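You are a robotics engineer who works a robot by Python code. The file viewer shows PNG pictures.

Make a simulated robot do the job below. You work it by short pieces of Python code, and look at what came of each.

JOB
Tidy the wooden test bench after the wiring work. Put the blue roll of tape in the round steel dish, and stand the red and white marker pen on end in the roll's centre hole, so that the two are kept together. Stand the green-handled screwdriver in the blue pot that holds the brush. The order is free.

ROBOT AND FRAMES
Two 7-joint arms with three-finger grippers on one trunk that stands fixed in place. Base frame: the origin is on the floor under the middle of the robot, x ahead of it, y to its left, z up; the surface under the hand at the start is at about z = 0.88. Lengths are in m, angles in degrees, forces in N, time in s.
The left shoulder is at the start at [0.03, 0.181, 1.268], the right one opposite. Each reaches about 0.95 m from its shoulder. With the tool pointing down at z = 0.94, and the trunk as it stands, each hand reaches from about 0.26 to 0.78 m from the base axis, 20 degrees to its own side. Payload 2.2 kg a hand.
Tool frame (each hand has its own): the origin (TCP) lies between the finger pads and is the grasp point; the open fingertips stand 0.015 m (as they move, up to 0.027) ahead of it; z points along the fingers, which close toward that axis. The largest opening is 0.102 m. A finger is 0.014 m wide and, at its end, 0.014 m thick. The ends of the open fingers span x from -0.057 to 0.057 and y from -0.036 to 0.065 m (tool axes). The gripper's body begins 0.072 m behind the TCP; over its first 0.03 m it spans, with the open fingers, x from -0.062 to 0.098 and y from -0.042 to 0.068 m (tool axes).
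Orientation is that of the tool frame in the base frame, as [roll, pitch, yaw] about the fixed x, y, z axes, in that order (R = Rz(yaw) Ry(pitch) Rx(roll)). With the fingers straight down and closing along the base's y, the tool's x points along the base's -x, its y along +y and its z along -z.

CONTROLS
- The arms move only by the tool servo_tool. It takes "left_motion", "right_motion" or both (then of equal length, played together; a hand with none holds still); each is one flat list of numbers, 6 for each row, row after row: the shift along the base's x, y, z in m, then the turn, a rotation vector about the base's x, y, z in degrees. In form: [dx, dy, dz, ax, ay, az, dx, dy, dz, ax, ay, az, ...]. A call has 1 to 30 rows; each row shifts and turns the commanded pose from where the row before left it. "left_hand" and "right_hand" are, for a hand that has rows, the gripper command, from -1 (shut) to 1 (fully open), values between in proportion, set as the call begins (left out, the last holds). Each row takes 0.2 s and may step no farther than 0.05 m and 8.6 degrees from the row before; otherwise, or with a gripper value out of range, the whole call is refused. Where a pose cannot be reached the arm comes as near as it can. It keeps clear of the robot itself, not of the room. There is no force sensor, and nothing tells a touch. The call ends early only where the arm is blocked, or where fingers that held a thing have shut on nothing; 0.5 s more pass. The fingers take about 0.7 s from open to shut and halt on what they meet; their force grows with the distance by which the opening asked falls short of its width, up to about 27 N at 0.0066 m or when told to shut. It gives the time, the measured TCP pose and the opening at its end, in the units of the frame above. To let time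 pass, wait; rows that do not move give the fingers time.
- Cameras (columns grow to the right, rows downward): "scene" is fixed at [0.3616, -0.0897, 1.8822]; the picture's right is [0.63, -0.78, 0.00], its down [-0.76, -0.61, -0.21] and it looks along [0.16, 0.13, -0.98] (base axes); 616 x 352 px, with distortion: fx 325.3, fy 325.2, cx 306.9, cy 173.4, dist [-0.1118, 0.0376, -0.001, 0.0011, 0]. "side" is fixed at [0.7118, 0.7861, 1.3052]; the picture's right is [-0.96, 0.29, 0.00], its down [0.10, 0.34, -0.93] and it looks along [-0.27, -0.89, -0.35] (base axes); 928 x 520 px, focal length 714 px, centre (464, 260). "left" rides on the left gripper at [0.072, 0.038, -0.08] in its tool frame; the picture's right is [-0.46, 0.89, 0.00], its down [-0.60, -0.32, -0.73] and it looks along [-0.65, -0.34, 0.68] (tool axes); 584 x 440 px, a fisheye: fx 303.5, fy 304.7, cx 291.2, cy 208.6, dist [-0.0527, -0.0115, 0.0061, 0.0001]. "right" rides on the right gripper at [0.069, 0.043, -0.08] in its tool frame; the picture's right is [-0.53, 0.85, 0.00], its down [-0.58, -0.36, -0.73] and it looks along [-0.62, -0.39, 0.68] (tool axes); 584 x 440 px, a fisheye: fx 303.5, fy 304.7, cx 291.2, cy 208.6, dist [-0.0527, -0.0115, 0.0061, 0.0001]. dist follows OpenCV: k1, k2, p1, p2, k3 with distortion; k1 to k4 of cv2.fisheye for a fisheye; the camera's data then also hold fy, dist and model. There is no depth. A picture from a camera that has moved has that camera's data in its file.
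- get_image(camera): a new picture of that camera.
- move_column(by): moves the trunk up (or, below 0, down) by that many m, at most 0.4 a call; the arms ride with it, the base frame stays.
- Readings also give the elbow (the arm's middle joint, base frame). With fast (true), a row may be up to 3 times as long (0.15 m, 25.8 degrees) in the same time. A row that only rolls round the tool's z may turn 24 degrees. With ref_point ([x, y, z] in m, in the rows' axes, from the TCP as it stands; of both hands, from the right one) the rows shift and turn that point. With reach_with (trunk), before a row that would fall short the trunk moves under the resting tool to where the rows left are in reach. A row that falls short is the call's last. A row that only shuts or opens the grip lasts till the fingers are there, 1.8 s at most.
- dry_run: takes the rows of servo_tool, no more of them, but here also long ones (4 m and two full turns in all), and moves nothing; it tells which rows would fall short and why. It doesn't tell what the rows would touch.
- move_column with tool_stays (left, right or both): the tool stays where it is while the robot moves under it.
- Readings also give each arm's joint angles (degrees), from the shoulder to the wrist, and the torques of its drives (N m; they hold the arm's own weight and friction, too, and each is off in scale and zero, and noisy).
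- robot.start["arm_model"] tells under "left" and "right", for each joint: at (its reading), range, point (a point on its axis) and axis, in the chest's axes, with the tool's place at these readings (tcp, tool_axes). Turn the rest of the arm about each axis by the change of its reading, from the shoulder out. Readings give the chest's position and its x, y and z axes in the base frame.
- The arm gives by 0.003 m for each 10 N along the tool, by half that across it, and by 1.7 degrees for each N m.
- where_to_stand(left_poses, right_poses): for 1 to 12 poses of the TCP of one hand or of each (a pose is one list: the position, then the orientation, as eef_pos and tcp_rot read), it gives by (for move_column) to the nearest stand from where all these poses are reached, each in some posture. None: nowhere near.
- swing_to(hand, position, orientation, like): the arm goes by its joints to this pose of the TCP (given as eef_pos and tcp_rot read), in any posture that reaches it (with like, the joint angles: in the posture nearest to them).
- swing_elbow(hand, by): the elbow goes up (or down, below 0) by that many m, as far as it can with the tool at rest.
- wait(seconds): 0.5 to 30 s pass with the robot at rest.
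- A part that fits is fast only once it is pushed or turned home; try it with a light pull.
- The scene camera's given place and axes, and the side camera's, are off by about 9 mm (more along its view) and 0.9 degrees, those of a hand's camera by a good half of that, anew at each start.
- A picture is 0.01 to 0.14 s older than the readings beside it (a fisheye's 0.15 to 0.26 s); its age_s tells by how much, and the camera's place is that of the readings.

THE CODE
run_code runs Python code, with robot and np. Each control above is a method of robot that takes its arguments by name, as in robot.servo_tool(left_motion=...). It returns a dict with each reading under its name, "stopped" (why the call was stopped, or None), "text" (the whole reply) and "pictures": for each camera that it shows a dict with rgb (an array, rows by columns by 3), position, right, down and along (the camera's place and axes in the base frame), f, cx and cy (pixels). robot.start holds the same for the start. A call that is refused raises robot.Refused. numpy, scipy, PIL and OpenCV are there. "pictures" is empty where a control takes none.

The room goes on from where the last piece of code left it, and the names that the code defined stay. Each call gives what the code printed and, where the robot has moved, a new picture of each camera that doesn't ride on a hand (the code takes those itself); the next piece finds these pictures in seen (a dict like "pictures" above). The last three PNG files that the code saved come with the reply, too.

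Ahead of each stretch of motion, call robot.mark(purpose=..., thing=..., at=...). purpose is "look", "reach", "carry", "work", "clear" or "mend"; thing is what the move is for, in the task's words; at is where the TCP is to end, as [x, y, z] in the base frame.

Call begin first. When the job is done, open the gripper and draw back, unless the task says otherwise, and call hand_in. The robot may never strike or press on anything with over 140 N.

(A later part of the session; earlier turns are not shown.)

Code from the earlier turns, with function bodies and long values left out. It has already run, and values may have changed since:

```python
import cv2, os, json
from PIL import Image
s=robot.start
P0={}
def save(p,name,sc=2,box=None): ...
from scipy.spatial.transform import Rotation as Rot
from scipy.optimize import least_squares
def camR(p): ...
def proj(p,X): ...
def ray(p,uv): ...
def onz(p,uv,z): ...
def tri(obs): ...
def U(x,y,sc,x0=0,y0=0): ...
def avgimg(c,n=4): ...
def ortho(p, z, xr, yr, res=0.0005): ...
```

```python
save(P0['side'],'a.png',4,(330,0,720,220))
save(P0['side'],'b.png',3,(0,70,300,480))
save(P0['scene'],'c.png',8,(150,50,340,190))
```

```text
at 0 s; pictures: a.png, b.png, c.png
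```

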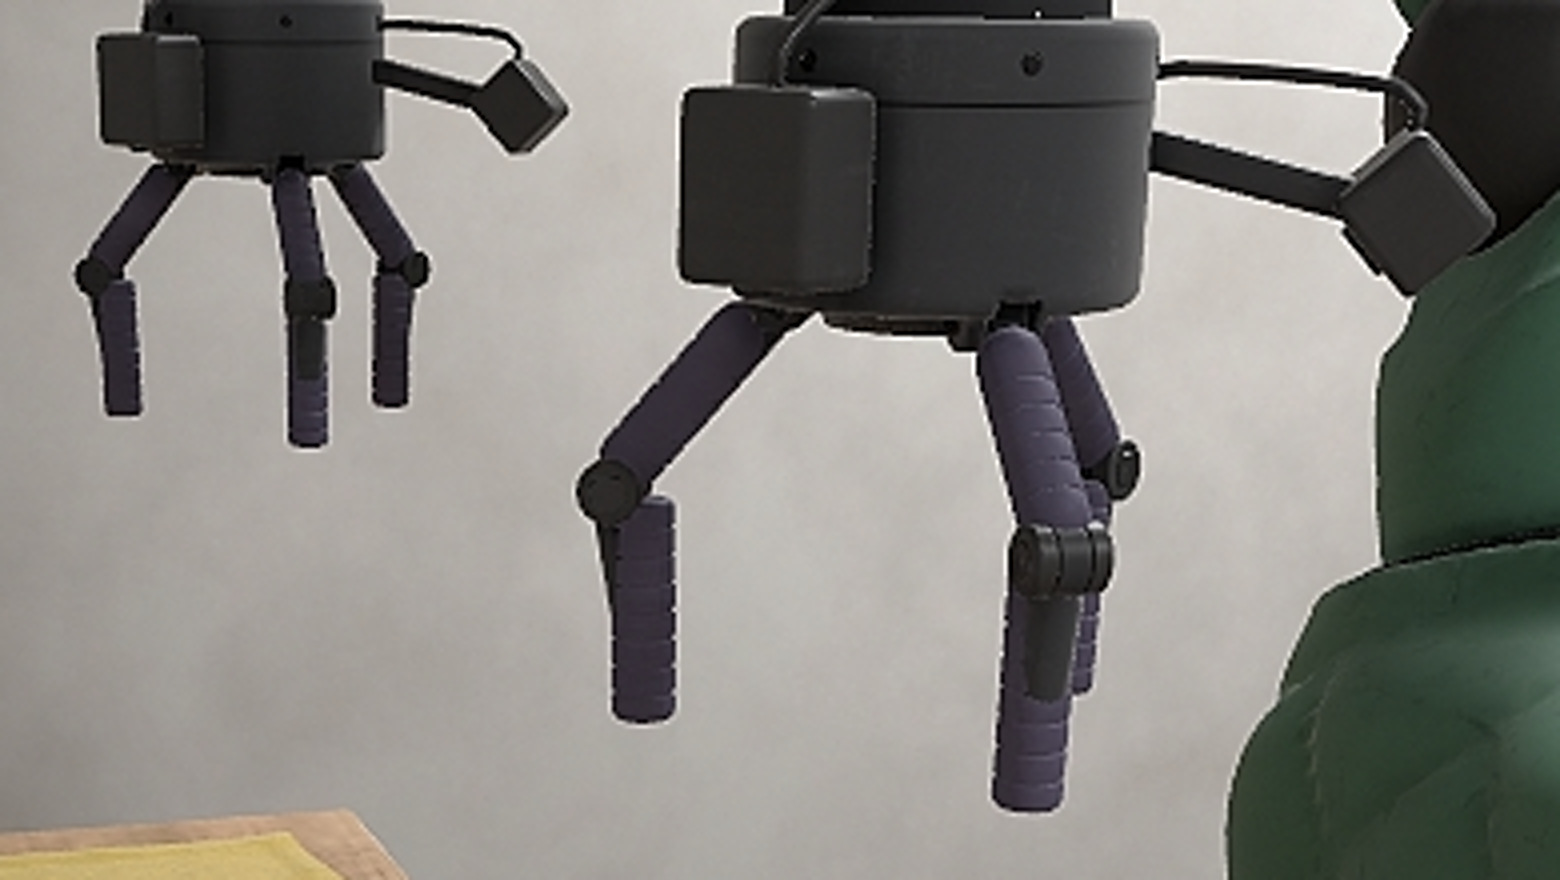

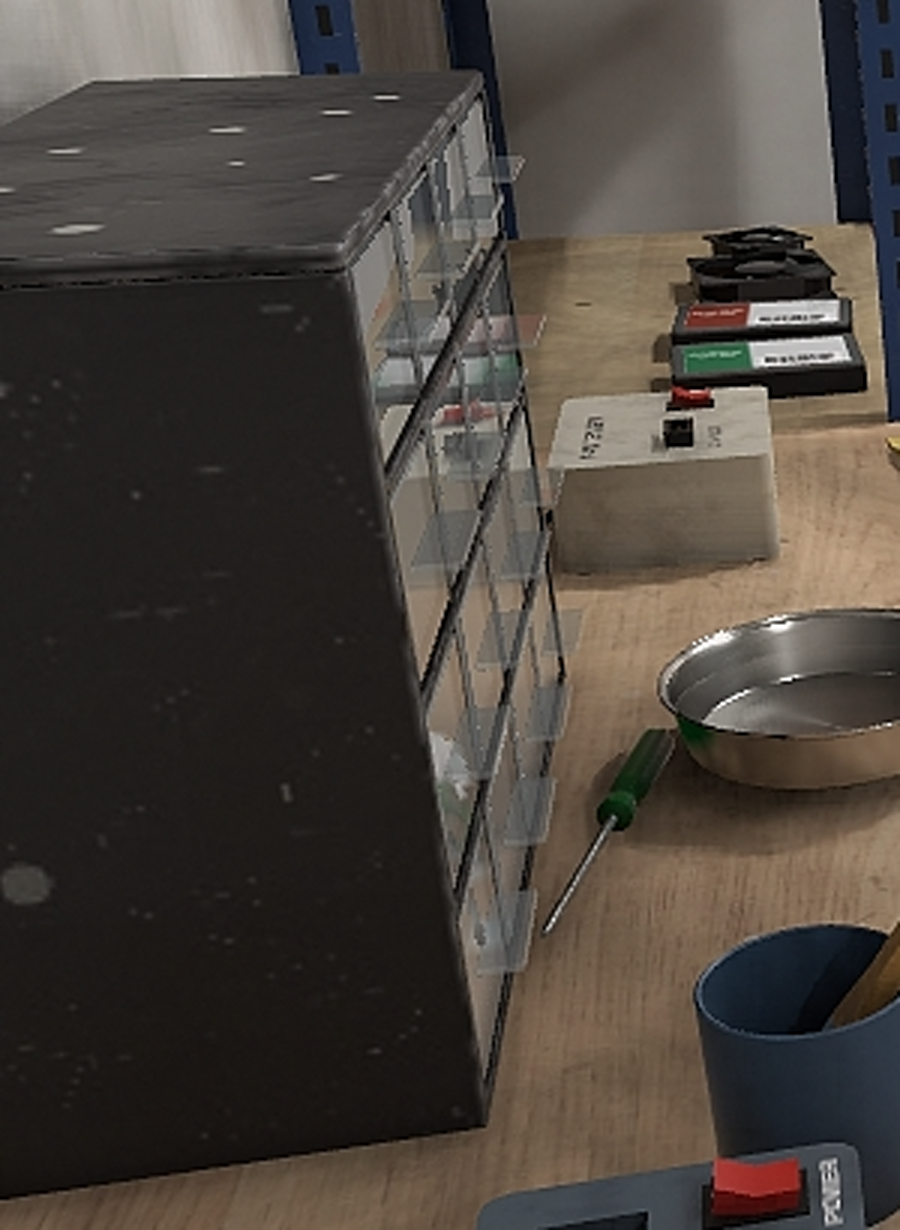

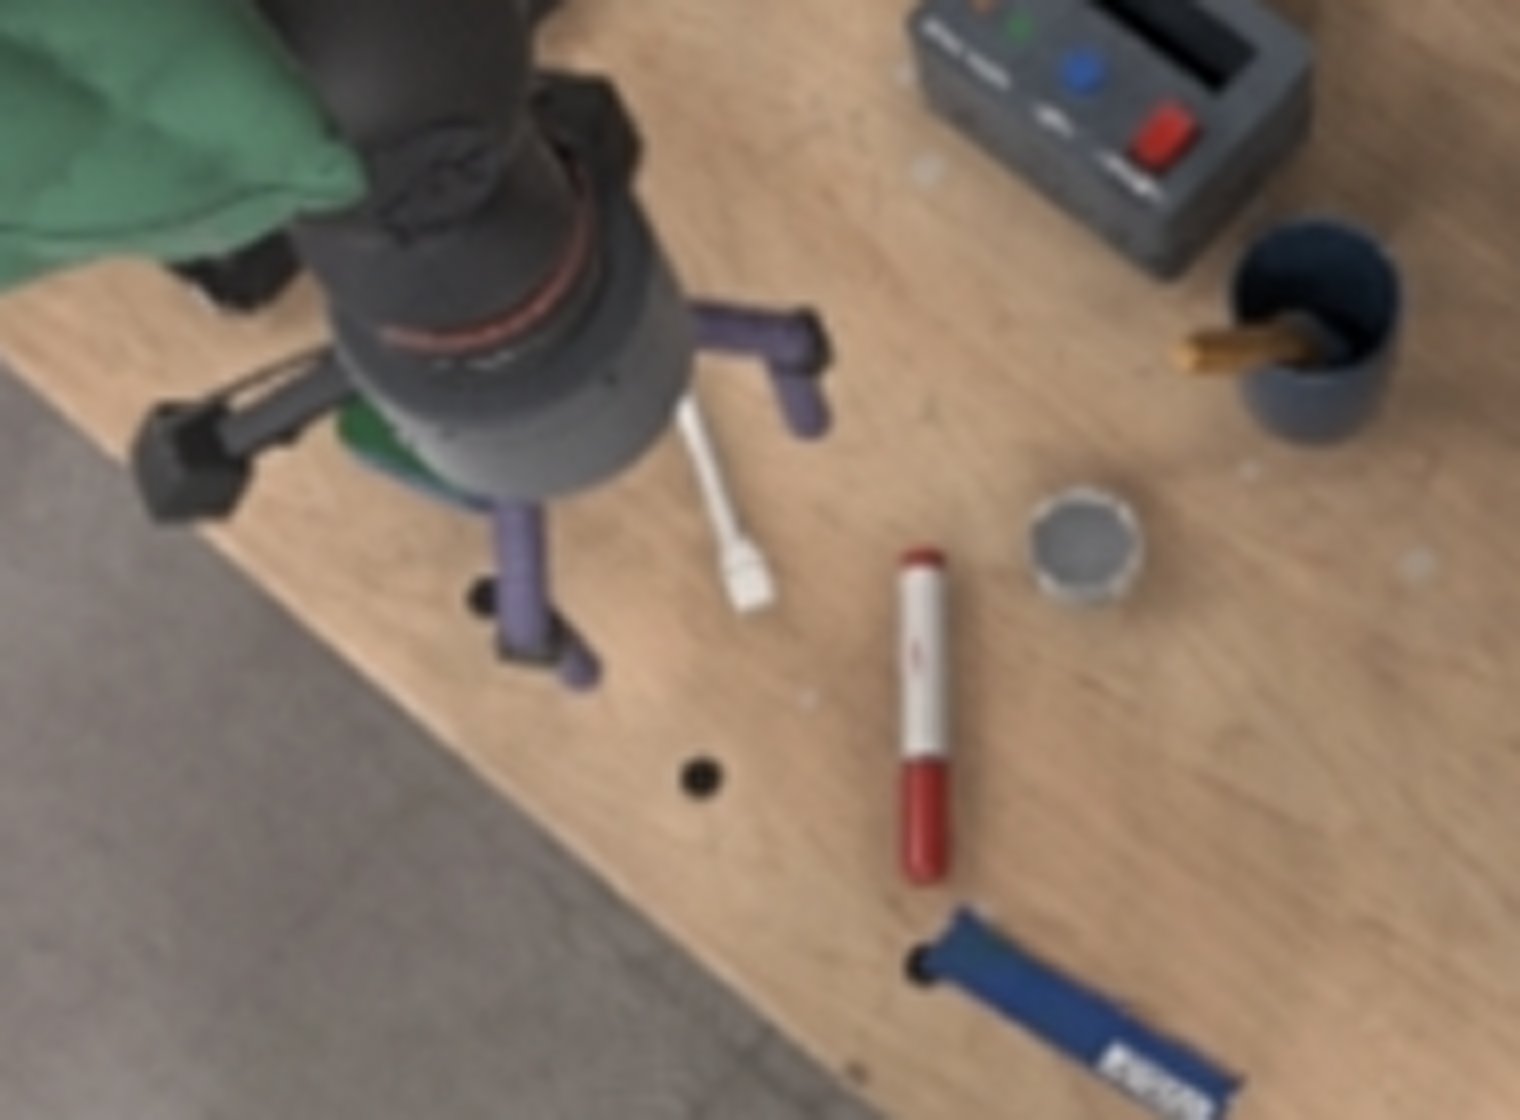

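```python
def Rt(rpy): return Rot.from_euler('xyz',rpy,degrees=True).as_matrix()
def tool_pts(pos,R,pts): return np.array(pos)+np.atleast_2d(pts)@R.T
def tips(w,z=0.015):
    r=w/2+0.007
    return np.array([[r*np.cos(np.radians(a)),r*np.sin(np.radians(a)),z] for a in (90,210,330)])
views={'scene':('scene',P0['scene']),'side':('side',P0['side']),'l0':('left',P0['left']),'r0':('right',P0['right'])}
S3=lambda x,y:('scene',U(x,y,3)); S8a=lambda x,y:('scene',U(x,y,8,330,80)); S8b=lambda x,y:('scene',U(x,y,8,150,50))
Da=lambda x,y:('side',U(x,y,4,130,220)); Db=lambda x,y:('side',U(x,y,4,350,260)); Dc=lambda x,y:('side',U(x,y,4,230,180)); Dd=lambda x,y:('side',U(x,y,3,0,70)); De=lambda x,y:('side',U(x,y,4,330,0))
L2=lambda x,y:('l0',U(x,y,2)); L4=lambda x,y:('l0',U(x,y,4,70,0)); R2=lambda x,y:('r0',U(x,y,2)); R4=lambda x,y:('r0',U(x,y,4,280,0))
# name:(height over bench or None, obs)
pts={
'H2':(0,[S8b(701,778),Db(928,811),L4(879,-1)]),
'H3':(0,[S8b(926,965),Db(746,560),L4(545,181)]),
'H4':(0,[S3(885,585),Db(606,368),L4(292,365)]),
'H6':(0,[S3(1068,736),Db(406,94)]),
'H7':(0,[S3(1162,813),Dc(812,313),R2(396,57)]),
'A':(0,[S8b(1417,565),L4(811,738),R4(1000,231)]),
'B':(0,[S8a(154,263),L4(811,861),R4(960,385)]),
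'C':(0,[S8a(226,345),L4(722,876),R4(886,394)]),
'D':(0,[S8b(1251,470),L4(968,647),Da(781,930)]),
'E':(0,[S8b(808,697),L4(924,149),Db(713,822)]),
'F':(0,[S8b(928,171),L2(901,271)]),
'G':(0,[S3(1419,441),R4(333,919)]),
'K1':(0,[S8b(856,1072),L4(445,80),Db(897,523)]),
'K2':(0,[S8a(250,824),L4(328,771),R4(516,169)]),
'cabL':(0,[S8a(160,36),L4(999,922),R4(1059,484),Dd(486,1125)]),
'cabR':(0,[S8a(935,632),L4(425,1094),R4(361,784)]),
'c1':(0.003,[R2(529,277),Dc(344,327)]),
'c2':(0.003,[R2(526,220),Dc(452,340)]),
'c3':(0.003,[R2(567,214),Dc(432,365)]),
'corner':(0,[R2(120,275),Dc(750,90)]),
'corner2':(0,[R2(495,577),S3(1729,603)]),
'knob':(None,[R4(113,105),Dc(698,356),S3(1120,678)]),
'tin':(None,[S8b(1084,543),L4(949,510),Db(206,708)]),
'tape':(None,[S3(942,637),L4(141,487),Db(545,212)]),
'brush':(None,[S8b(1186,356),L4(971,890),Da(858,392)]),
't1':(None,[S3(1186,55),Dd(76,229)]),
't2':(None,[S3(1221,152),Dd(324,177)]),
't3':(None,[S3(1375,196),Dd(226,130)]),
't4':(None,[S3(1395,252),Dd(337,112)]),
't5':(None,[S3(1427,295),Dd(386,97)]),
't6':(None,[S3(1366,130),Dd(64,151)]),
'sdtip':(None,[R4(889,551),Da(207,644),S8a(372,228)]),
}
tl=tool_pts(s['left_eef_pos'],Rt(s['left_tcp_rot']),tips(s['left_gripper_width']))
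tr_=tool_pts(s['right_eef_pos'],Rt(s['right_tcp_rot']),tips(s['right_gripper_width']))
known=[(tl[0],De(1027,802)),(tl[1],De(644,716)),(tl[2],De(1063,687)),(tr_[0],De(308,442)),(tr_[1],De(123,412)),(tr_[2],De(391,403)),(tl[1],S8b(808,415)),(tl[2],S8b(579,667))]
for X,(v,uv) in known: print(v,proj(views[v][1],X)[0]-uv)
CN=['scene','side','left','right']
corr={c:np.zeros(6) for c in CN}
def fix(c,p,d=None):
    d=corr[c] if d is None else d
    R=camR(p);q=dict(p);q['position']=np.array(p['position'])+R@d[:3]
    R2_=R@Rot.from_rotvec(d[3:]).as_matrix();q['right'],q['down'],q['along']=R2_.T;return q
def BA(verbose=True):
    global ZT,PX
    names=list(pts)
    X0=[tri([(fix(*views[v]),uv) for v,uv in pts[n][1]])[0] for n in names]
    x0=np.concatenate([corr[c] for c in CN]+[[0.88]]+X0)
    def res(x,show=False):
        cd={c:x[6*i:6*i+6] for i,c in enumerate(CN)};zt=x[24];Xs=x[25:].reshape(-1,3)
        V={v:fix(c,p,cd[c]) for v,(c,p) in views.items()};r=[]
        for c in CN:
            k=1 if c in('scene','side') else .55
            r+=list(cd[c]/(k*np.array([.006,.006,.009,.01,.01,.01])))
        r.append((zt-.88)/.006)
        for n,X in zip(names,Xs):
            h,ob=pts[n]
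            if h is not None:r.append((X[2]-zt-h)/.0005)
            es=[proj(V[v],X)[0]-uv for v,uv in ob]
            for e in es:r+=list(e/.4)
            if show:print(n,X,[(v,e.round(1).tolist()) for (v,_),e in zip(ob,es)])
        for X,(v,uv) in known:
            e=proj(V[v],X)[0]-uv;r+=list(e/(.8 if v=='side' else .6))
            if show:print('known',v,e)
        return np.array(r)
    o=least_squares(res,x0,loss='soft_l1',f_scale=2,x_scale=0.01)
    x=o.x
    for i,c in enumerate(CN):corr[c]=x[6*i:6*i+6].copy();print(c,corr[c][:3],np.degrees(corr[c][3:]))
    ZT=x[24];print('zt',ZT,'cost',o.cost);PX=dict(zip(names,x[25:].reshape(-1,3)))
    if verbose:res(x,True)
BA()
```

```text
side [-2.6878 -7.5657]
side [-2.1563 -6.5002]
side [-3.7006 -7.0582]
side [-5.9052 -5.2366]
side [-5.2683 -4.6976]
side [-6.4299 -5.3129]
scene [-1.3404  8.5417]
scene [-0.2167  7.8034]
scene [0.0069 0.006  0.0088] [-0.7462 -0.6228 -0.8985]
side [ 0.0038 -0.0011  0.0009] [ 0.3908 -0.5252 -0.5253]
left [ 0.0061  0.0023 -0.0012] [ 0.1789  0.0943 -0.2114]
right [ 0.0032  0.0033 -0.011 ] [-0.4109 -0.3887 -0.5406]
zt 0.8790494815940804 cost 97.20500752191951
H2 [0.4323 0.2587 0.8792] [('scene', [0.2, -0.1]), ('side', [-0.0, 0.1]), ('l0', [-0.0, -0.1])]
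H3 [0.4324 0.1392 0.8792] [('scene', [0.1, 0.0]), ('side', [-0.1, 0.0]), ('l0', [-0.0, -0.2])]
H4 [0.4327 0.0195 0.8791] [('scene', [0.0, -0.1]), ('side', [-0.1, 0.0]), ('l0', [-0.1, -0.2])]
H6 [ 0.4331 -0.22    0.8791] [('scene', [0.0, -0.0]), ('side', [0.0, 0.0])]
H7 [ 0.434  -0.3395  0.8791] [('scene', [0.1, -0.2]), ('side', [-0.3, 0.0]), ('r0', [-0.2, -0.3])]
A [0.6834 0.0952 0.879 ] [('scene', [0.4, -0.0]), ('l0', [-0.0, -0.0]), ('r0', [0.2, -0.1])]
B [0.7497 0.0571 0.879 ] [('scene', [0.2, 0.1]), ('l0', [0.0, 0.1]), ('r0', [0.1, -0.2])]
C [0.7399 0.0138 0.8789] [('scene', [-0.1, 0.1]), ('l0', [-0.0, 0.2]), ('r0', [0.1, -0.0])]
D [0.6706 0.1735 0.879 ] [('scene', [-0.0, 0.2]), ('l0', [0.1, 0.3]), ('side', [0.1, 0.0])]
E [0.4841 0.2477 0.8789] [('scene', [0.2, 0.2]), ('l0', [0.2, -0.3]), ('side', [-0.1, -0.2])]
F [0.7154 0.4001 0.879 ] [('scene', [-2.3, -11.4]), ('l0', [-0.8, 0.1])]
G [ 0.9164 -0.3255  0.879 ] [('scene', [0.3, 1.0]), ('r0', [0.5, 0.1])]
K1 [0.3827 0.1319 0.879 ] [('scene', [0.1, 0.2]), ('l0', [0.2, 0.0]), ('side', [0.1, -0.1])]
K2 [ 0.5924 -0.1143  0.8791] [('scene', [0.1, 0.1]), ('l0', [0.0, -0.0]), ('r0', [0.0, -0.0])]
cabL [0.8273 0.1176 0.8799] [('scene', [-0.4, 0.5]), ('l0', [-0.0, -0.7]), ('r0', [-0.5, 0.2]), ('side', [-0.2, 0.1])]
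cabR [ 0.8293 -0.2782  0.8793] [('scene', [0.0, -0.0]), ('l0', [0.7, 0.0]), ('r0', [-0.4, -0.3])]
c1 [ 0.6294 -0.3684  0.8819] [('r0', [0.1, 0.2]), ('side', [0.2, -0.1])]
c2 [ 0.5874 -0.3415  0.8818] [('r0', [0.1, 0.2]), ('side', [0.2, -0.2])]
c3 [ 0.599  -0.3144  0.8819] [('r0', [0.1, 0.2]), ('side', [0.2, -0.1])]
corner [ 0.3817 -0.6906  0.8791] [('r0', [-0.1, -0.0]), ('side', [-0.1, 0.1])]
corner2 [ 0.9954 -0.6944  0.879 ] [('r0', [-0.1, 0.2]), ('scene', [-0.1, -0.1])]
knob [ 0.5074 -0.2209  0.9109] [('r0', [0.0, 0.0]), ('side', [0.1, 0.0]), ('scene', [0.2, -0.0])]
tin [0.5982 0.1989 0.9002] [('scene', [-0.1, 0.2]), ('l0', [0.0, 0.3]), ('side', [0.1, 0.1])]
tape [ 0.4277 -0.0599  0.8979] [('scene', [-0.1, -0.1]), ('l0', [-0.2, 0.0]), ('side', [-0.0, 0.1])]
brush [0.6445 0.1789 1.025 ] [('scene', [0.1, -0.1]), ('l0', [-0.0, 0.2]), ('side', [0.1, 0.1])]
t1 [0.9037 0.0773 1.1785] [('scene', [-0.1, 0.1]), ('side', [-0.0, -0.0])]
t2 [0.8484 0.0026 1.1786] [('scene', [-0.0, 0.1]), ('side', [-0.0, -0.0])]
t3 [ 0.9002 -0.115   1.1783] [('scene', [0.1, -0.2]), ('side', [0.1, 0.1])]
t4 [ 0.8681 -0.1546  1.1784] [('scene', [-0.1, 0.2]), ('side', [-0.1, -0.1])]
t5 [ 0.8553 -0.1945  1.1783] [('scene', [0.1, -0.1]), ('side', [0.0, 0.0])]
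t6 [ 0.9448 -0.0764  1.1785] [('scene', [-0.0, 0.1]), ('side', [-0.0, -0.0])]
sdtip [ 0.8161 -0.0005  0.886 ] [('r0', [-0.2, -0.0]), ('side', [0.0, -0.1]), ('scene', [-0.2, -0.4])]
known side [-0.066 -0.309]
known side [ 0.8653 -0.1815]
known side [-0.177   0.0386]
known side [-0.6328  0.0995]
known side [0.3711 0.2943]
known side [-0.8669  0.1391]
known scene [-0.3257  0.1527]
known scene [ 0.0674 -0.6614]
at 0 s; pictures: none, as the robot has not moved
```

```python
del pts['F']; BA(False)
C={v:fix(c,p) for v,(c,p) in views.items()}
def fitcircle(obs,x0,fixz=None):
    a=np.linspace(0,2*np.pi,1441)
    def res(x):
        z=x[2] if fixz is None else fixz
        Xc=np.stack([x[0]+x[3]*np.cos(a),x[1]+x[3]*np.sin(a),np.full(a.size,z)],1);r=[]
        cache={}
        for v,uv in obs:
            if v not in cache: cache[v]=proj(C[v],Xc)
            q=cache[v];i=np.argmin(((q-uv)**2).sum(1));t=q[(i+1)%1440]-q[(i-1)%1440];t/=np.linalg.norm(t)
            r.append(t[0]*(uv-q[i])[1]-t[1]*(uv-q[i])[0])
        return np.array(r)
    o=least_squares(res,x0,diff_step=None,x_scale=.01);return o.x,o.fun
dish,e=fitcircle([Da(357,315),Da(805,270),Da(600,210),Da(560,383),Da(440,243),Da(740,345),Da(750,230),R4(358,525),R4(739,465),R4(580,322),R4(520,679),R4(410,390),R4(410,638),S8a(335,645),S8a(724,650),S8a(520,460),S8a(530,848),L4(270,945),L4(440,1074),L4(370,893),L4(541,1020)],[.7,-.15,.915,.07])
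print('dish',dish,e)
pot,e=fitcircle([Da(405,722),Da(705,690),Da(580,631),Da(520,787),Da(450,668),Da(650,752),L4(1133,845),L4(1045,916),L4(1050,799),S8b(1232,295),S8b(1402,295),S8b(1316,219),S8b(1316,375)],[.7,.19,.96,.03])
print('pot',pot,e)
tp,e=fitcircle([Db(455,214),Db(634,211),Db(545,175),Db(545,251),L4(83,475),L4(150,551),S3(912,637),S3(973,637),S3(942,607),S3(942,668)],[.428,-.06,.898,.03]);print('tape',tp,e)
ti,e=fitcircle([Db(495,212),Db(596,211),Db(545,191),Db(545,233),L4(108,480),L4(174,494),L4(137,451),L4(145,523)],[.428,-.06,.898,.016]);print('tape in',ti,e)
print('marker ends',tri([(C[v],uv) for v,uv in [Db(426,845),L4(1034,341),S8b(922,549)]]),tri([(C[v],uv) for v,uv in [L4(630,217),S8b(925,885),Db(692,584)]]))
print('ring',tri([(C[v],uv) for v,uv in [L4(777,256),S8b(925,760)]]))
for z in (.885,.887,.889):
    print(z,'sd collar front',onz(C['side'],Da(298,490)[1],z),'butt',onz(C['side'],Da(360,392)[1],z),onz(C['scene'],S8a(526,402)[1],z),onz(C['l0'],L4(613,1008)[1],z))
print(tri([(C[v],uv) for v,uv in [Da(298,490),S8a(526,402),L4(613,1008)]]))
# drawer pulls
print('pull',tri([(C[v],uv) for v,uv in [Da(181,692),R4(1085,548)]]),tri([(C[v],uv) for v,uv in [Da(196,587),R4(995,585)]]))
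Image.fromarray(ortho(C['side'],.887,(.62,.86),(-.25,.15),.0003)).save('a.png')
save(avgimg('side',6),'b.png',10,(160,290,260,400))
```

```text
scene [0.0037 0.002  0.009 ] [-1.0318 -0.4003 -0.8869]
side [ 0.0037 -0.0011  0.0009] [ 0.3927 -0.5213 -0.5342]
left [ 0.0044  0.0023 -0.0017] [ 0.1848  0.2016 -0.1714]
right [ 0.0023  0.0033 -0.0111] [-0.4618 -0.4464 -0.5584]
zt 0.8783627716937542 cost 31.905843636622134
dish [ 0.7009 -0.1553  0.9199  0.075 ] [-0.4198  0.0526  0.7071  0.0811  0.3815  0.4732 -0.4786 -0.671  -0.2411 -0.0722  0.6751  0.7239 -0.2792 -0.6503  0.4062  0.5427 -0.3742 -0.3703
  0.5618  0.8313 -0.5062]
pot [0.7184 0.178  0.9537 0.0336] [ 0.1504  0.4264  0.3206  0.6933  0.0453 -0.2339 -0.1444 -0.4233 -0.7363 -0.2563 -0.4955 -0.3651 -0.3347]
tape [ 0.4274 -0.0612  0.8973  0.0305] [ 0.0639  0.244   0.3134  0.0677 -0.5295 -0.0649 -0.198   0.1242 -0.2046  0.1199]
tape in [ 0.4272 -0.0605  0.8979  0.017 ] [ 0.2067  0.2872  0.0492  0.1037 -0.3269 -0.2828 -0.137  -0.0464]
marker ends (array([0.5568, 0.2494, 0.8882]), array([-0.1839, -0.0704,  0.104 , -0.1425, -0.21  ,  0.3421])) (array([0.4563, 0.1578, 0.8869]), array([-0.0637, -0.7816,  0.2119, -0.261 , -0.4837, -0.2152]))
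ring (array([0.4926, 0.1905, 0.8885]), array([ 0.0305,  0.0358, -0.048 ,  0.1025]))
0.885 sd collar front [ 0.7956 -0.0978  0.885 ] butt [ 0.7785 -0.1701  0.885 ] [ 0.7964 -0.0954  0.885 ] [ 0.7965 -0.0951  0.885 ]
0.887 sd collar front [ 0.7952 -0.0936  0.887 ] butt [ 0.7782 -0.1656  0.887 ] [ 0.7956 -0.0954  0.887 ] [ 0.7944 -0.0931  0.887 ]
0.889 sd collar front [ 0.7948 -0.0894  0.889 ] butt [ 0.7779 -0.161   0.889 ] [ 0.7947 -0.0954  0.889 ] [ 0.7922 -0.0911  0.889 ]
(array([ 0.7954, -0.0947,  0.8863]), array([-0.0638,  0.1047, -0.2549, -0.0357, -0.2454,  0.1827]))
pull (array([0.812 , 0.0965, 0.9269]), array([-1.8013, -1.4012, -0.3267, -4.0009])) (array([0.8128, 0.037 , 0.9255]), array([-1.5312, -1.2652, -0.3467, -3.1416]))
at 0 s; pictures: a.png, b.png
```

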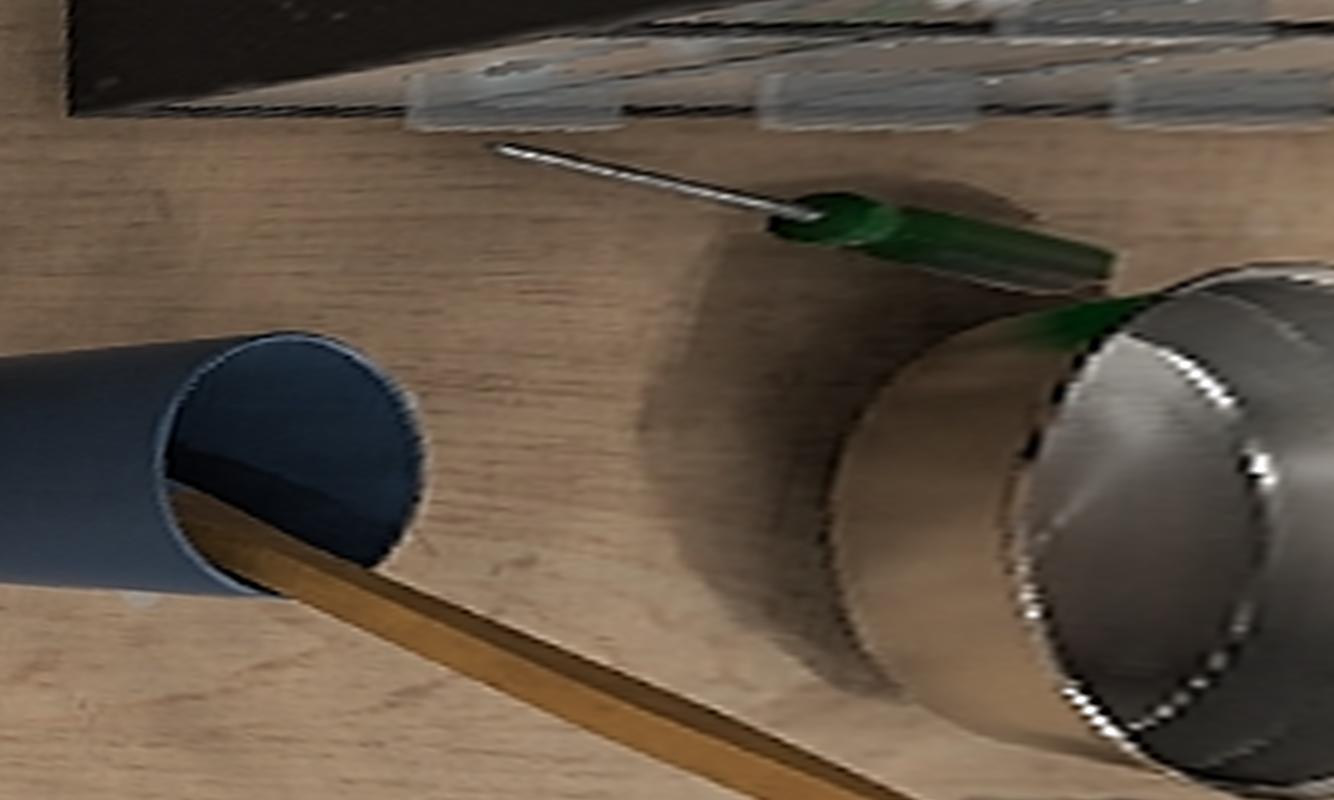

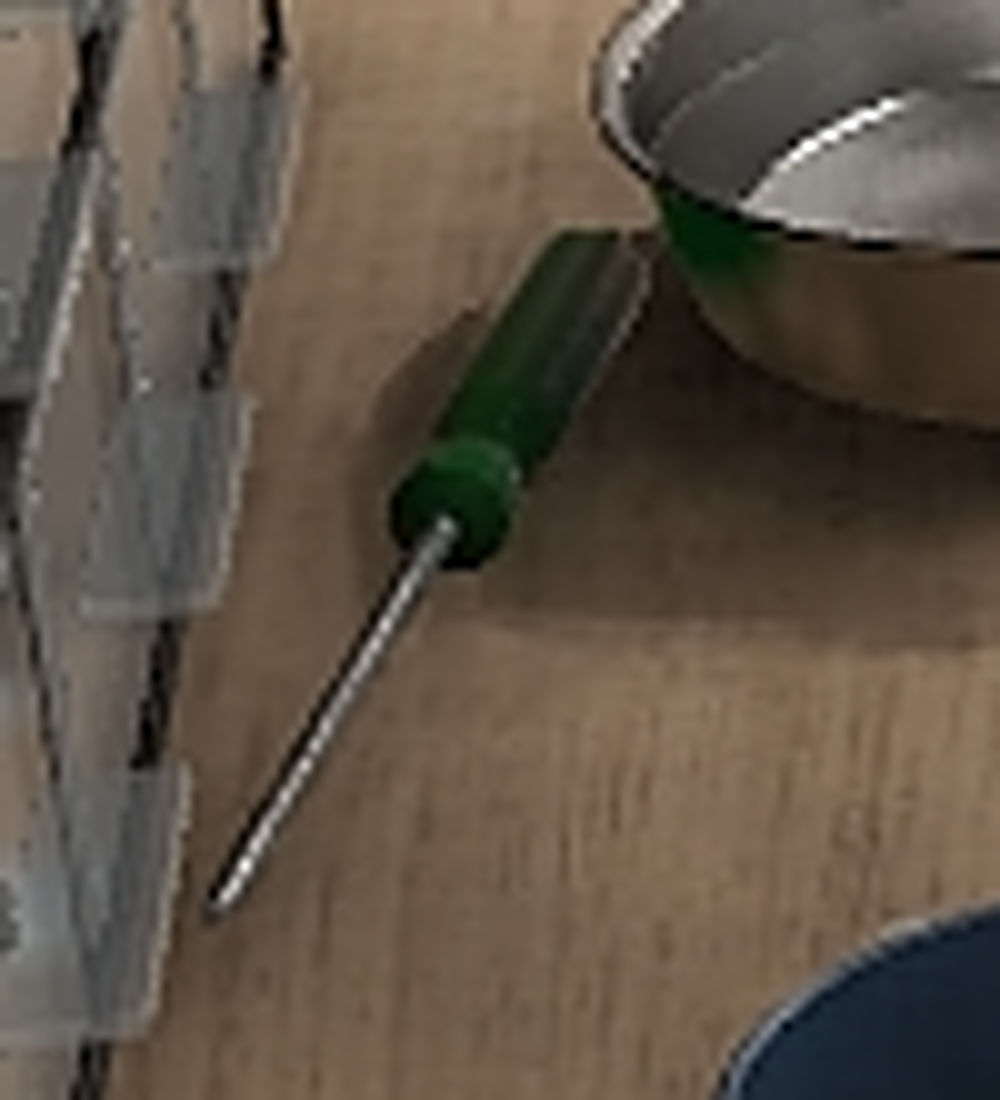

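```python
AM=s['arm_model']
CHP=np.array(s['chest position']);CHR=np.array(s['chest axes']).T
def fk(hand,q,chp=None,full=False):
    m=AM[hand];chp=CHP if chp is None else chp
    R=np.eye(3);t=np.zeros(3);P=[]
    for i in range(7):
        a=np.array(m['axis'][i]);a/=np.linalg.norm(a);p=np.array(m['point'][i])
        P.append(chp+CHR@(R@p+t))
        Ri=Rot.from_rotvec(a*np.radians(q[i]-m['at'][i])).as_matrix()
        t=R@(p-Ri@p)+t;R=R@Ri
    pos=chp+CHR@(R@np.array(m['tcp'])+t);Ro=CHR@R@np.array(m['tool_axes']).T
    return (pos,Ro,np.array(P)) if full else (pos,Ro)
def ik(hand,pos,R,q0,dz=0,w=1e-5):
    lo,hi=np.array(AM[hand]['range']).T;q0=np.clip(q0,lo+.01,hi-.01)
    def res(q):
        p,Ro=fk(hand,q,CHP+[0,0,dz]);return np.concatenate([p-pos,.2*Rot.from_matrix(Ro@R.T).as_rotvec(),w*(q-q0)])
    o=least_squares(res,q0,bounds=(lo,hi));return o.x,np.linalg.norm(o.fun[:6])
def Rdown(azx):  # tool z down, tool x at azimuth azx
    a=np.radians(azx);x=np.array([np.cos(a),np.sin(a),0]);z=np.array([0,0,-1.]);return np.stack([x,np.cross(z,x),z],1)
def Rhor(azz,dip=0):  # tool x up, tool z at azimuth azz, dipping by dip
    a=np.radians(azz);d=np.radians(dip);h=np.array([np.cos(a),np.sin(a),0]);u=np.array([0,0,1.])
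    z=h*np.cos(d)-u*np.sin(d);x=u*np.cos(d)+h*np.sin(d);return np.stack([x,np.cross(z,x),z],1)
def RV(v): return Rot.from_rotvec(np.radians(np.array(v,float))).as_matrix()
def rpy(R): return Rot.from_matrix(R).as_euler('xyz',degrees=True)
qR=np.array(s['right_joint angles']);qL=np.array(s['left_joint angles'])
print(fk('right',qR)[0],s['right_eef_pos'])
sd_tip=PX['sdtip'];sd_col=np.array([0.7954,-0.0947,0.8863]);ax=sd_tip-sd_col;print(sd_tip,np.linalg.norm(ax),np.degrees(np.arctan2(ax[1],ax[0])))
for tilt in (5,10,14,18):
    R=Rdown(257.5);R=RV(R[:,0]*tilt)@R
    pos=np.array([0.7855,-0.14,0.886])-R@np.array([0,0.005,0.024])
    for dz in (0,-.07,-.14):
        q,e=ik('right',pos,R,qR,dz);print(tilt,dz,R[:,2],pos,q.round(0),round(e,4))
    print(robot.where_to_stand(right_poses=[list(pos)+list(rpy(R))])['text'])
# multimeter corners, dish floor
for nm,o in dict(a=R4(424,262),b=R4(215,357),c=R4(15,60)).items(): print(nm,onz(C['r0'],o[1],.903))
print(fitcircle([Da(418,358),Da(470,321),Da(600,297),Da(690,298),Da(760,322),R4(683,440),R4(470,604),R4(400,575),S8a(540,517),S8a(620,562),S8a(662,645)],[.7,-.155,.882,.06]))
print(fitcircle([Da(550,453),Da(450,441),Da(650,441),Da(720,416)],[.7,-.155,.882,.06],ZT+.001))
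```

```text
[ 0.5044 -0.2426  1.1758] [0.5068, -0.2404, 1.1719]
[ 0.8162 -0.0017  0.8853] 0.09529222717780077 77.38713247802161
5 0 [ 0.0851 -0.0189 -0.9962] [ 0.7883 -0.1406  0.9103] [  0. 101. -11.  18. -23.  66. -71.] 0.0168
5 -0.07 [ 0.0851 -0.0189 -0.9962] [ 0.7883 -0.1406  0.9103] [ -2.  96. -11.  18. -22.  72. -71.] 0.0106
5 -0.14 [ 0.0851 -0.0189 -0.9962] [ 0.7883 -0.1406  0.9103] [ -4.  91. -11.  18. -22.  78. -72.] 0.009
by: None
10 0 [ 0.1695 -0.0376 -0.9848] [ 0.7862 -0.1402  0.9105] [ -0. 101. -11.  18. -25.  63. -70.] 0.0032
10 -0.07 [ 0.1695 -0.0376 -0.9848] [ 0.7862 -0.1402  0.9105] [ -2.  87.  -4.  26. -25.  64. -68.] 0.0
10 -0.14 [ 0.1695 -0.0376 -0.9848] [ 0.7862 -0.1402  0.9105] [ -4.  79.  -3.  29. -24.  68. -67.] 0.0
by: None
14 0 [ 0.2362 -0.0524 -0.9703] [ 0.7846 -0.1398  0.9105] [ -0.  87.  -0.  31. -29.  52. -63.] 0.0
14 -0.07 [ 0.2362 -0.0524 -0.9703] [ 0.7846 -0.1398  0.9105] [ -2.  77.   3.  36. -29.  54. -62.] 0.0
14 -0.14 [ 0.2362 -0.0524 -0.9703] [ 0.7846 -0.1398  0.9105] [ -4.  70.   4.  38. -28.  58. -63.] 0.0
by: None
18 0 [ 0.3017 -0.0669 -0.9511] [ 0.7829 -0.1394  0.9104] [ -0.  80.   5.  38. -35.  43. -57.] 0.0
18 -0.07 [ 0.3017 -0.0669 -0.9511] [ 0.7829 -0.1394  0.9104] [ -2.  71.   7.  43. -34.  46. -57.] 0.0
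18 -0.14 [ 0.3017 -0.0669 -0.9511] [ 0.7829 -0.1394  0.9104] [ -4.  65.   7.  44. -32.  51. -58.] 0.0
by: -0.1
a [ 0.5999 -0.1627  0.903 ]
b [ 0.5995 -0.239   0.903 ]
c [ 0.4811 -0.239   0.903 ]
(array([ 0.6999, -0.1571,  0.89  ,  0.0654]), array([-0.497 ,  0.9188, -0.1986,  0.1219, -0.4018,  0.1665, -0.5296,  0.7531,  0.3037,  0.1188, -0.8004]))
(array([ 0.7022, -0.1781,  0.882 ,  0.0645]), array([-0.0584,  0.0141,  0.0687, -0.0242]))
at 0 s; pictures: scene, side
```

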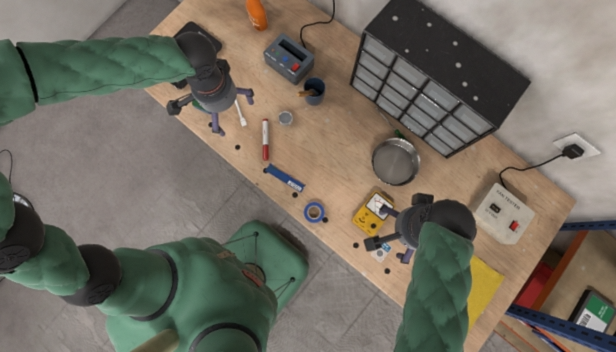

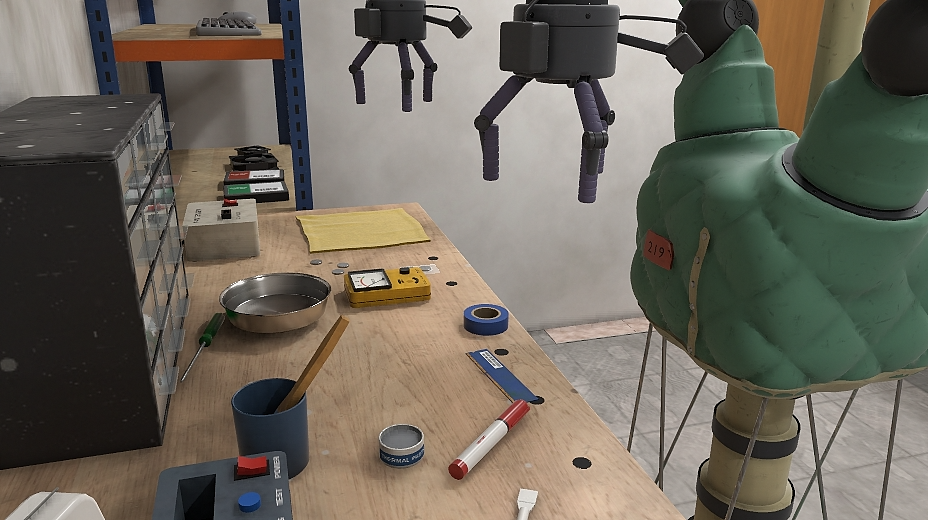

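```python
def rowto(p0,R0,p1,R1): return list(np.array(p1)-p0)+list(np.degrees(Rot.from_matrix(R1@R0.T).as_rotvec()))
p0=np.array(s['right_eef_pos']);R0=Rt(s['right_tcp_rot'])
for dz in (0,0.1):
  for tilt in (8,11,14,17):
    R=Rdown(257.5);R=RV(R[:,0]*tilt)@R
    pos=np.array([0.7855,-0.14,0.886+dz])-R@np.array([0,0.005,0.024])
    pre=pos-0.08*R[:,2]
    r=robot.dry_run(right_motion=rowto(p0,R0,pre,R)+rowto(pre,R,pos,R))
    print(dz,tilt,r['text'])
print(r.keys())
```

```text
0 8 right hand would fall short: row 2 (row 2: the arm is stretched; short by 0.036 m and 0.0 degrees; the last pose is in reach with the trunk moved by -0.1 m; with reach_with the robot looks for a place from which the rows are in reach)
0 11 every row is in reach
0 14 every row is in reach
0 17 every row is in reach
0.1 8 every row is in reach
0.1 11 every row is in reach
0.1 14 every row is in reach
0.1 17 every row is in reach
dict_keys(['stopped', 'text', 'every row is in reach', 'pictures'])
at 0 s; pictures: scene, side
```

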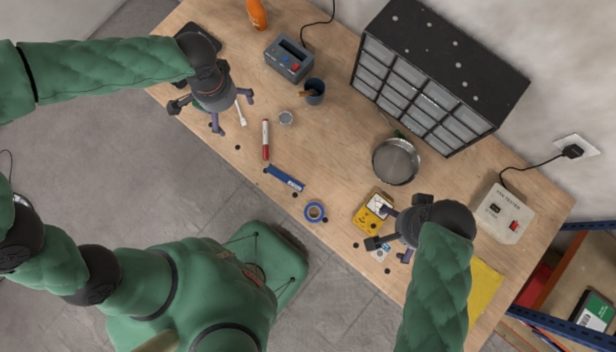

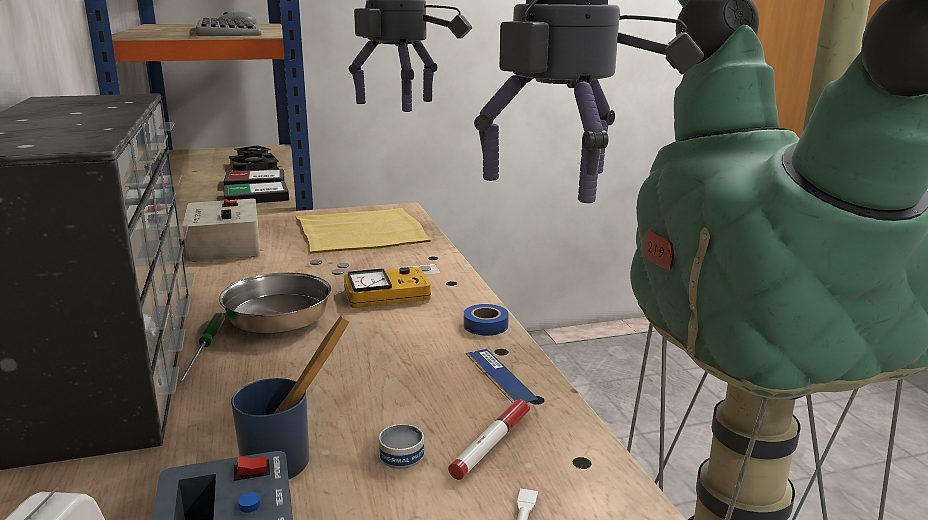

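```python
LK=0.049;RP=0.034;ZP=-0.073
def tipz(w): 
    rk=w/2+0.015;return ZP+np.sqrt(LK**2-(rk-RP)**2)+0.051
def cyl(a,b,r,n=16,step=.004):
    a=np.array(a,float);b=np.array(b,float);d=b-a;L=np.linalg.norm(d);d/=L
    u=np.cross(d,[.3,.5,.81]);u/=np.linalg.norm(u);v=np.cross(d,u);an=np.linspace(0,2*np.pi,n,endpoint=False)
    ring=r*(np.outer(np.cos(an),u)+np.outer(np.sin(an),v))
    return np.concatenate([a+d*t+ring for t in np.linspace(0,L,max(2,int(L/step)+1))])
def gmodel(w,hand='right'):
    G={};r=w/2+.007;tz=tipz(w);Z=np.array([0,0,1.])
    for i,a in enumerate((90,210,330)):
        e=np.array([np.cos(np.radians(a)),np.sin(np.radians(a)),0]);t=np.cross(Z,e)
        k=e*(r+.008)+Z*(tz-.051)
        G[f'f{i}']=cyl(e*r+Z*tz,e*r+Z*(tz-.05),.007,24,.002)
        G[f'k{i}']=np.concatenate([cyl(k-t*.008,k+t*.008,.007),cyl(k,e*(r+.004)+Z*(tz-.02),.0035,8)])
        G[f'p{i}']=cyl(k,e*RP+Z*ZP,.007)
    G['body']=cyl([0,0,-.072],[0,0,-.13],.042,48)
    G['wrist']=cyl([0,0,-.13],[0,0,-.27],.046,32,.008)
    e=np.array([np.cos(np.radians(150)),np.sin(np.radians(150)),0]);t=np.cross(Z,e)
    G['box']=np.array([e*a+t*b+Z*c for a in (.042,.052,.062) for b in np.linspace(-.016,.016,5) for c in np.linspace(-.08,-.118,8)])
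    cp=np.array([.069,.043,-.08]) if hand=='right' else np.array([.072,.038,-.08]);e=cp*[1,1,0];e/=np.linalg.norm(e);t=np.cross(Z,e);al=-.73*e+.68*Z;dn=np.cross(al,t)
    G['cam']=np.array([cp-al*a+t*b+dn*c for a in (0,.012,.025) for b in (-.012,0,.012) for c in (-.012,0,.012)])
    return G
def overlay(p,Xs,name,sc=3,box=None,col=(255,255,0)):
    im=np.asarray(p['rgb']);box=box or (0,0,im.shape[1],im.shape[0]);im=im[box[1]:box[3],box[0]:box[2]]
    im=cv2.resize(im,None,fx=sc,fy=sc,interpolation=cv2.INTER_CUBIC).copy()
    for u,v in proj(p,Xs):
        if abs(u)<5000 and abs(v)<5000: cv2.circle(im,(int(round((u-box[0]+.5)*sc-.5)),int(round((v-box[1]+.5)*sc-.5))),1,col,-1)
    Image.fromarray(im).save(name)
XL=tool_pts(s['left_eef_pos'],Rt(s['left_tcp_rot']),np.concatenate(list(gmodel(.1,'left').values())))
XR=tool_pts(s['right_eef_pos'],Rt(s['right_tcp_rot']),np.concatenate(list(gmodel(.1).values())))
overlay(C['side'],np.concatenate([XL,XR[::3]]),'a.png',4,(330,0,720,220))
overlay(C['r0'],XR,'b.png',2)
overlay(C['scene'],np.concatenate([XL,XR])[::2],'c.png',4,(140,10,500,300))
print([ (w,round(tipz(w),4)) for w in (0,.02,.04,.06,.08,.102)])
```

```text
[(0, np.float64(0.0232)), (0.02, np.float64(0.0262)), (0.04, np.float64(0.027)), (0.06, np.float64(0.0257)), (0.08, np.float64(0.0223)), (0.102, np.float64(0.0151))]
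at 0 s; pictures: a.png, b.png, c.png
```

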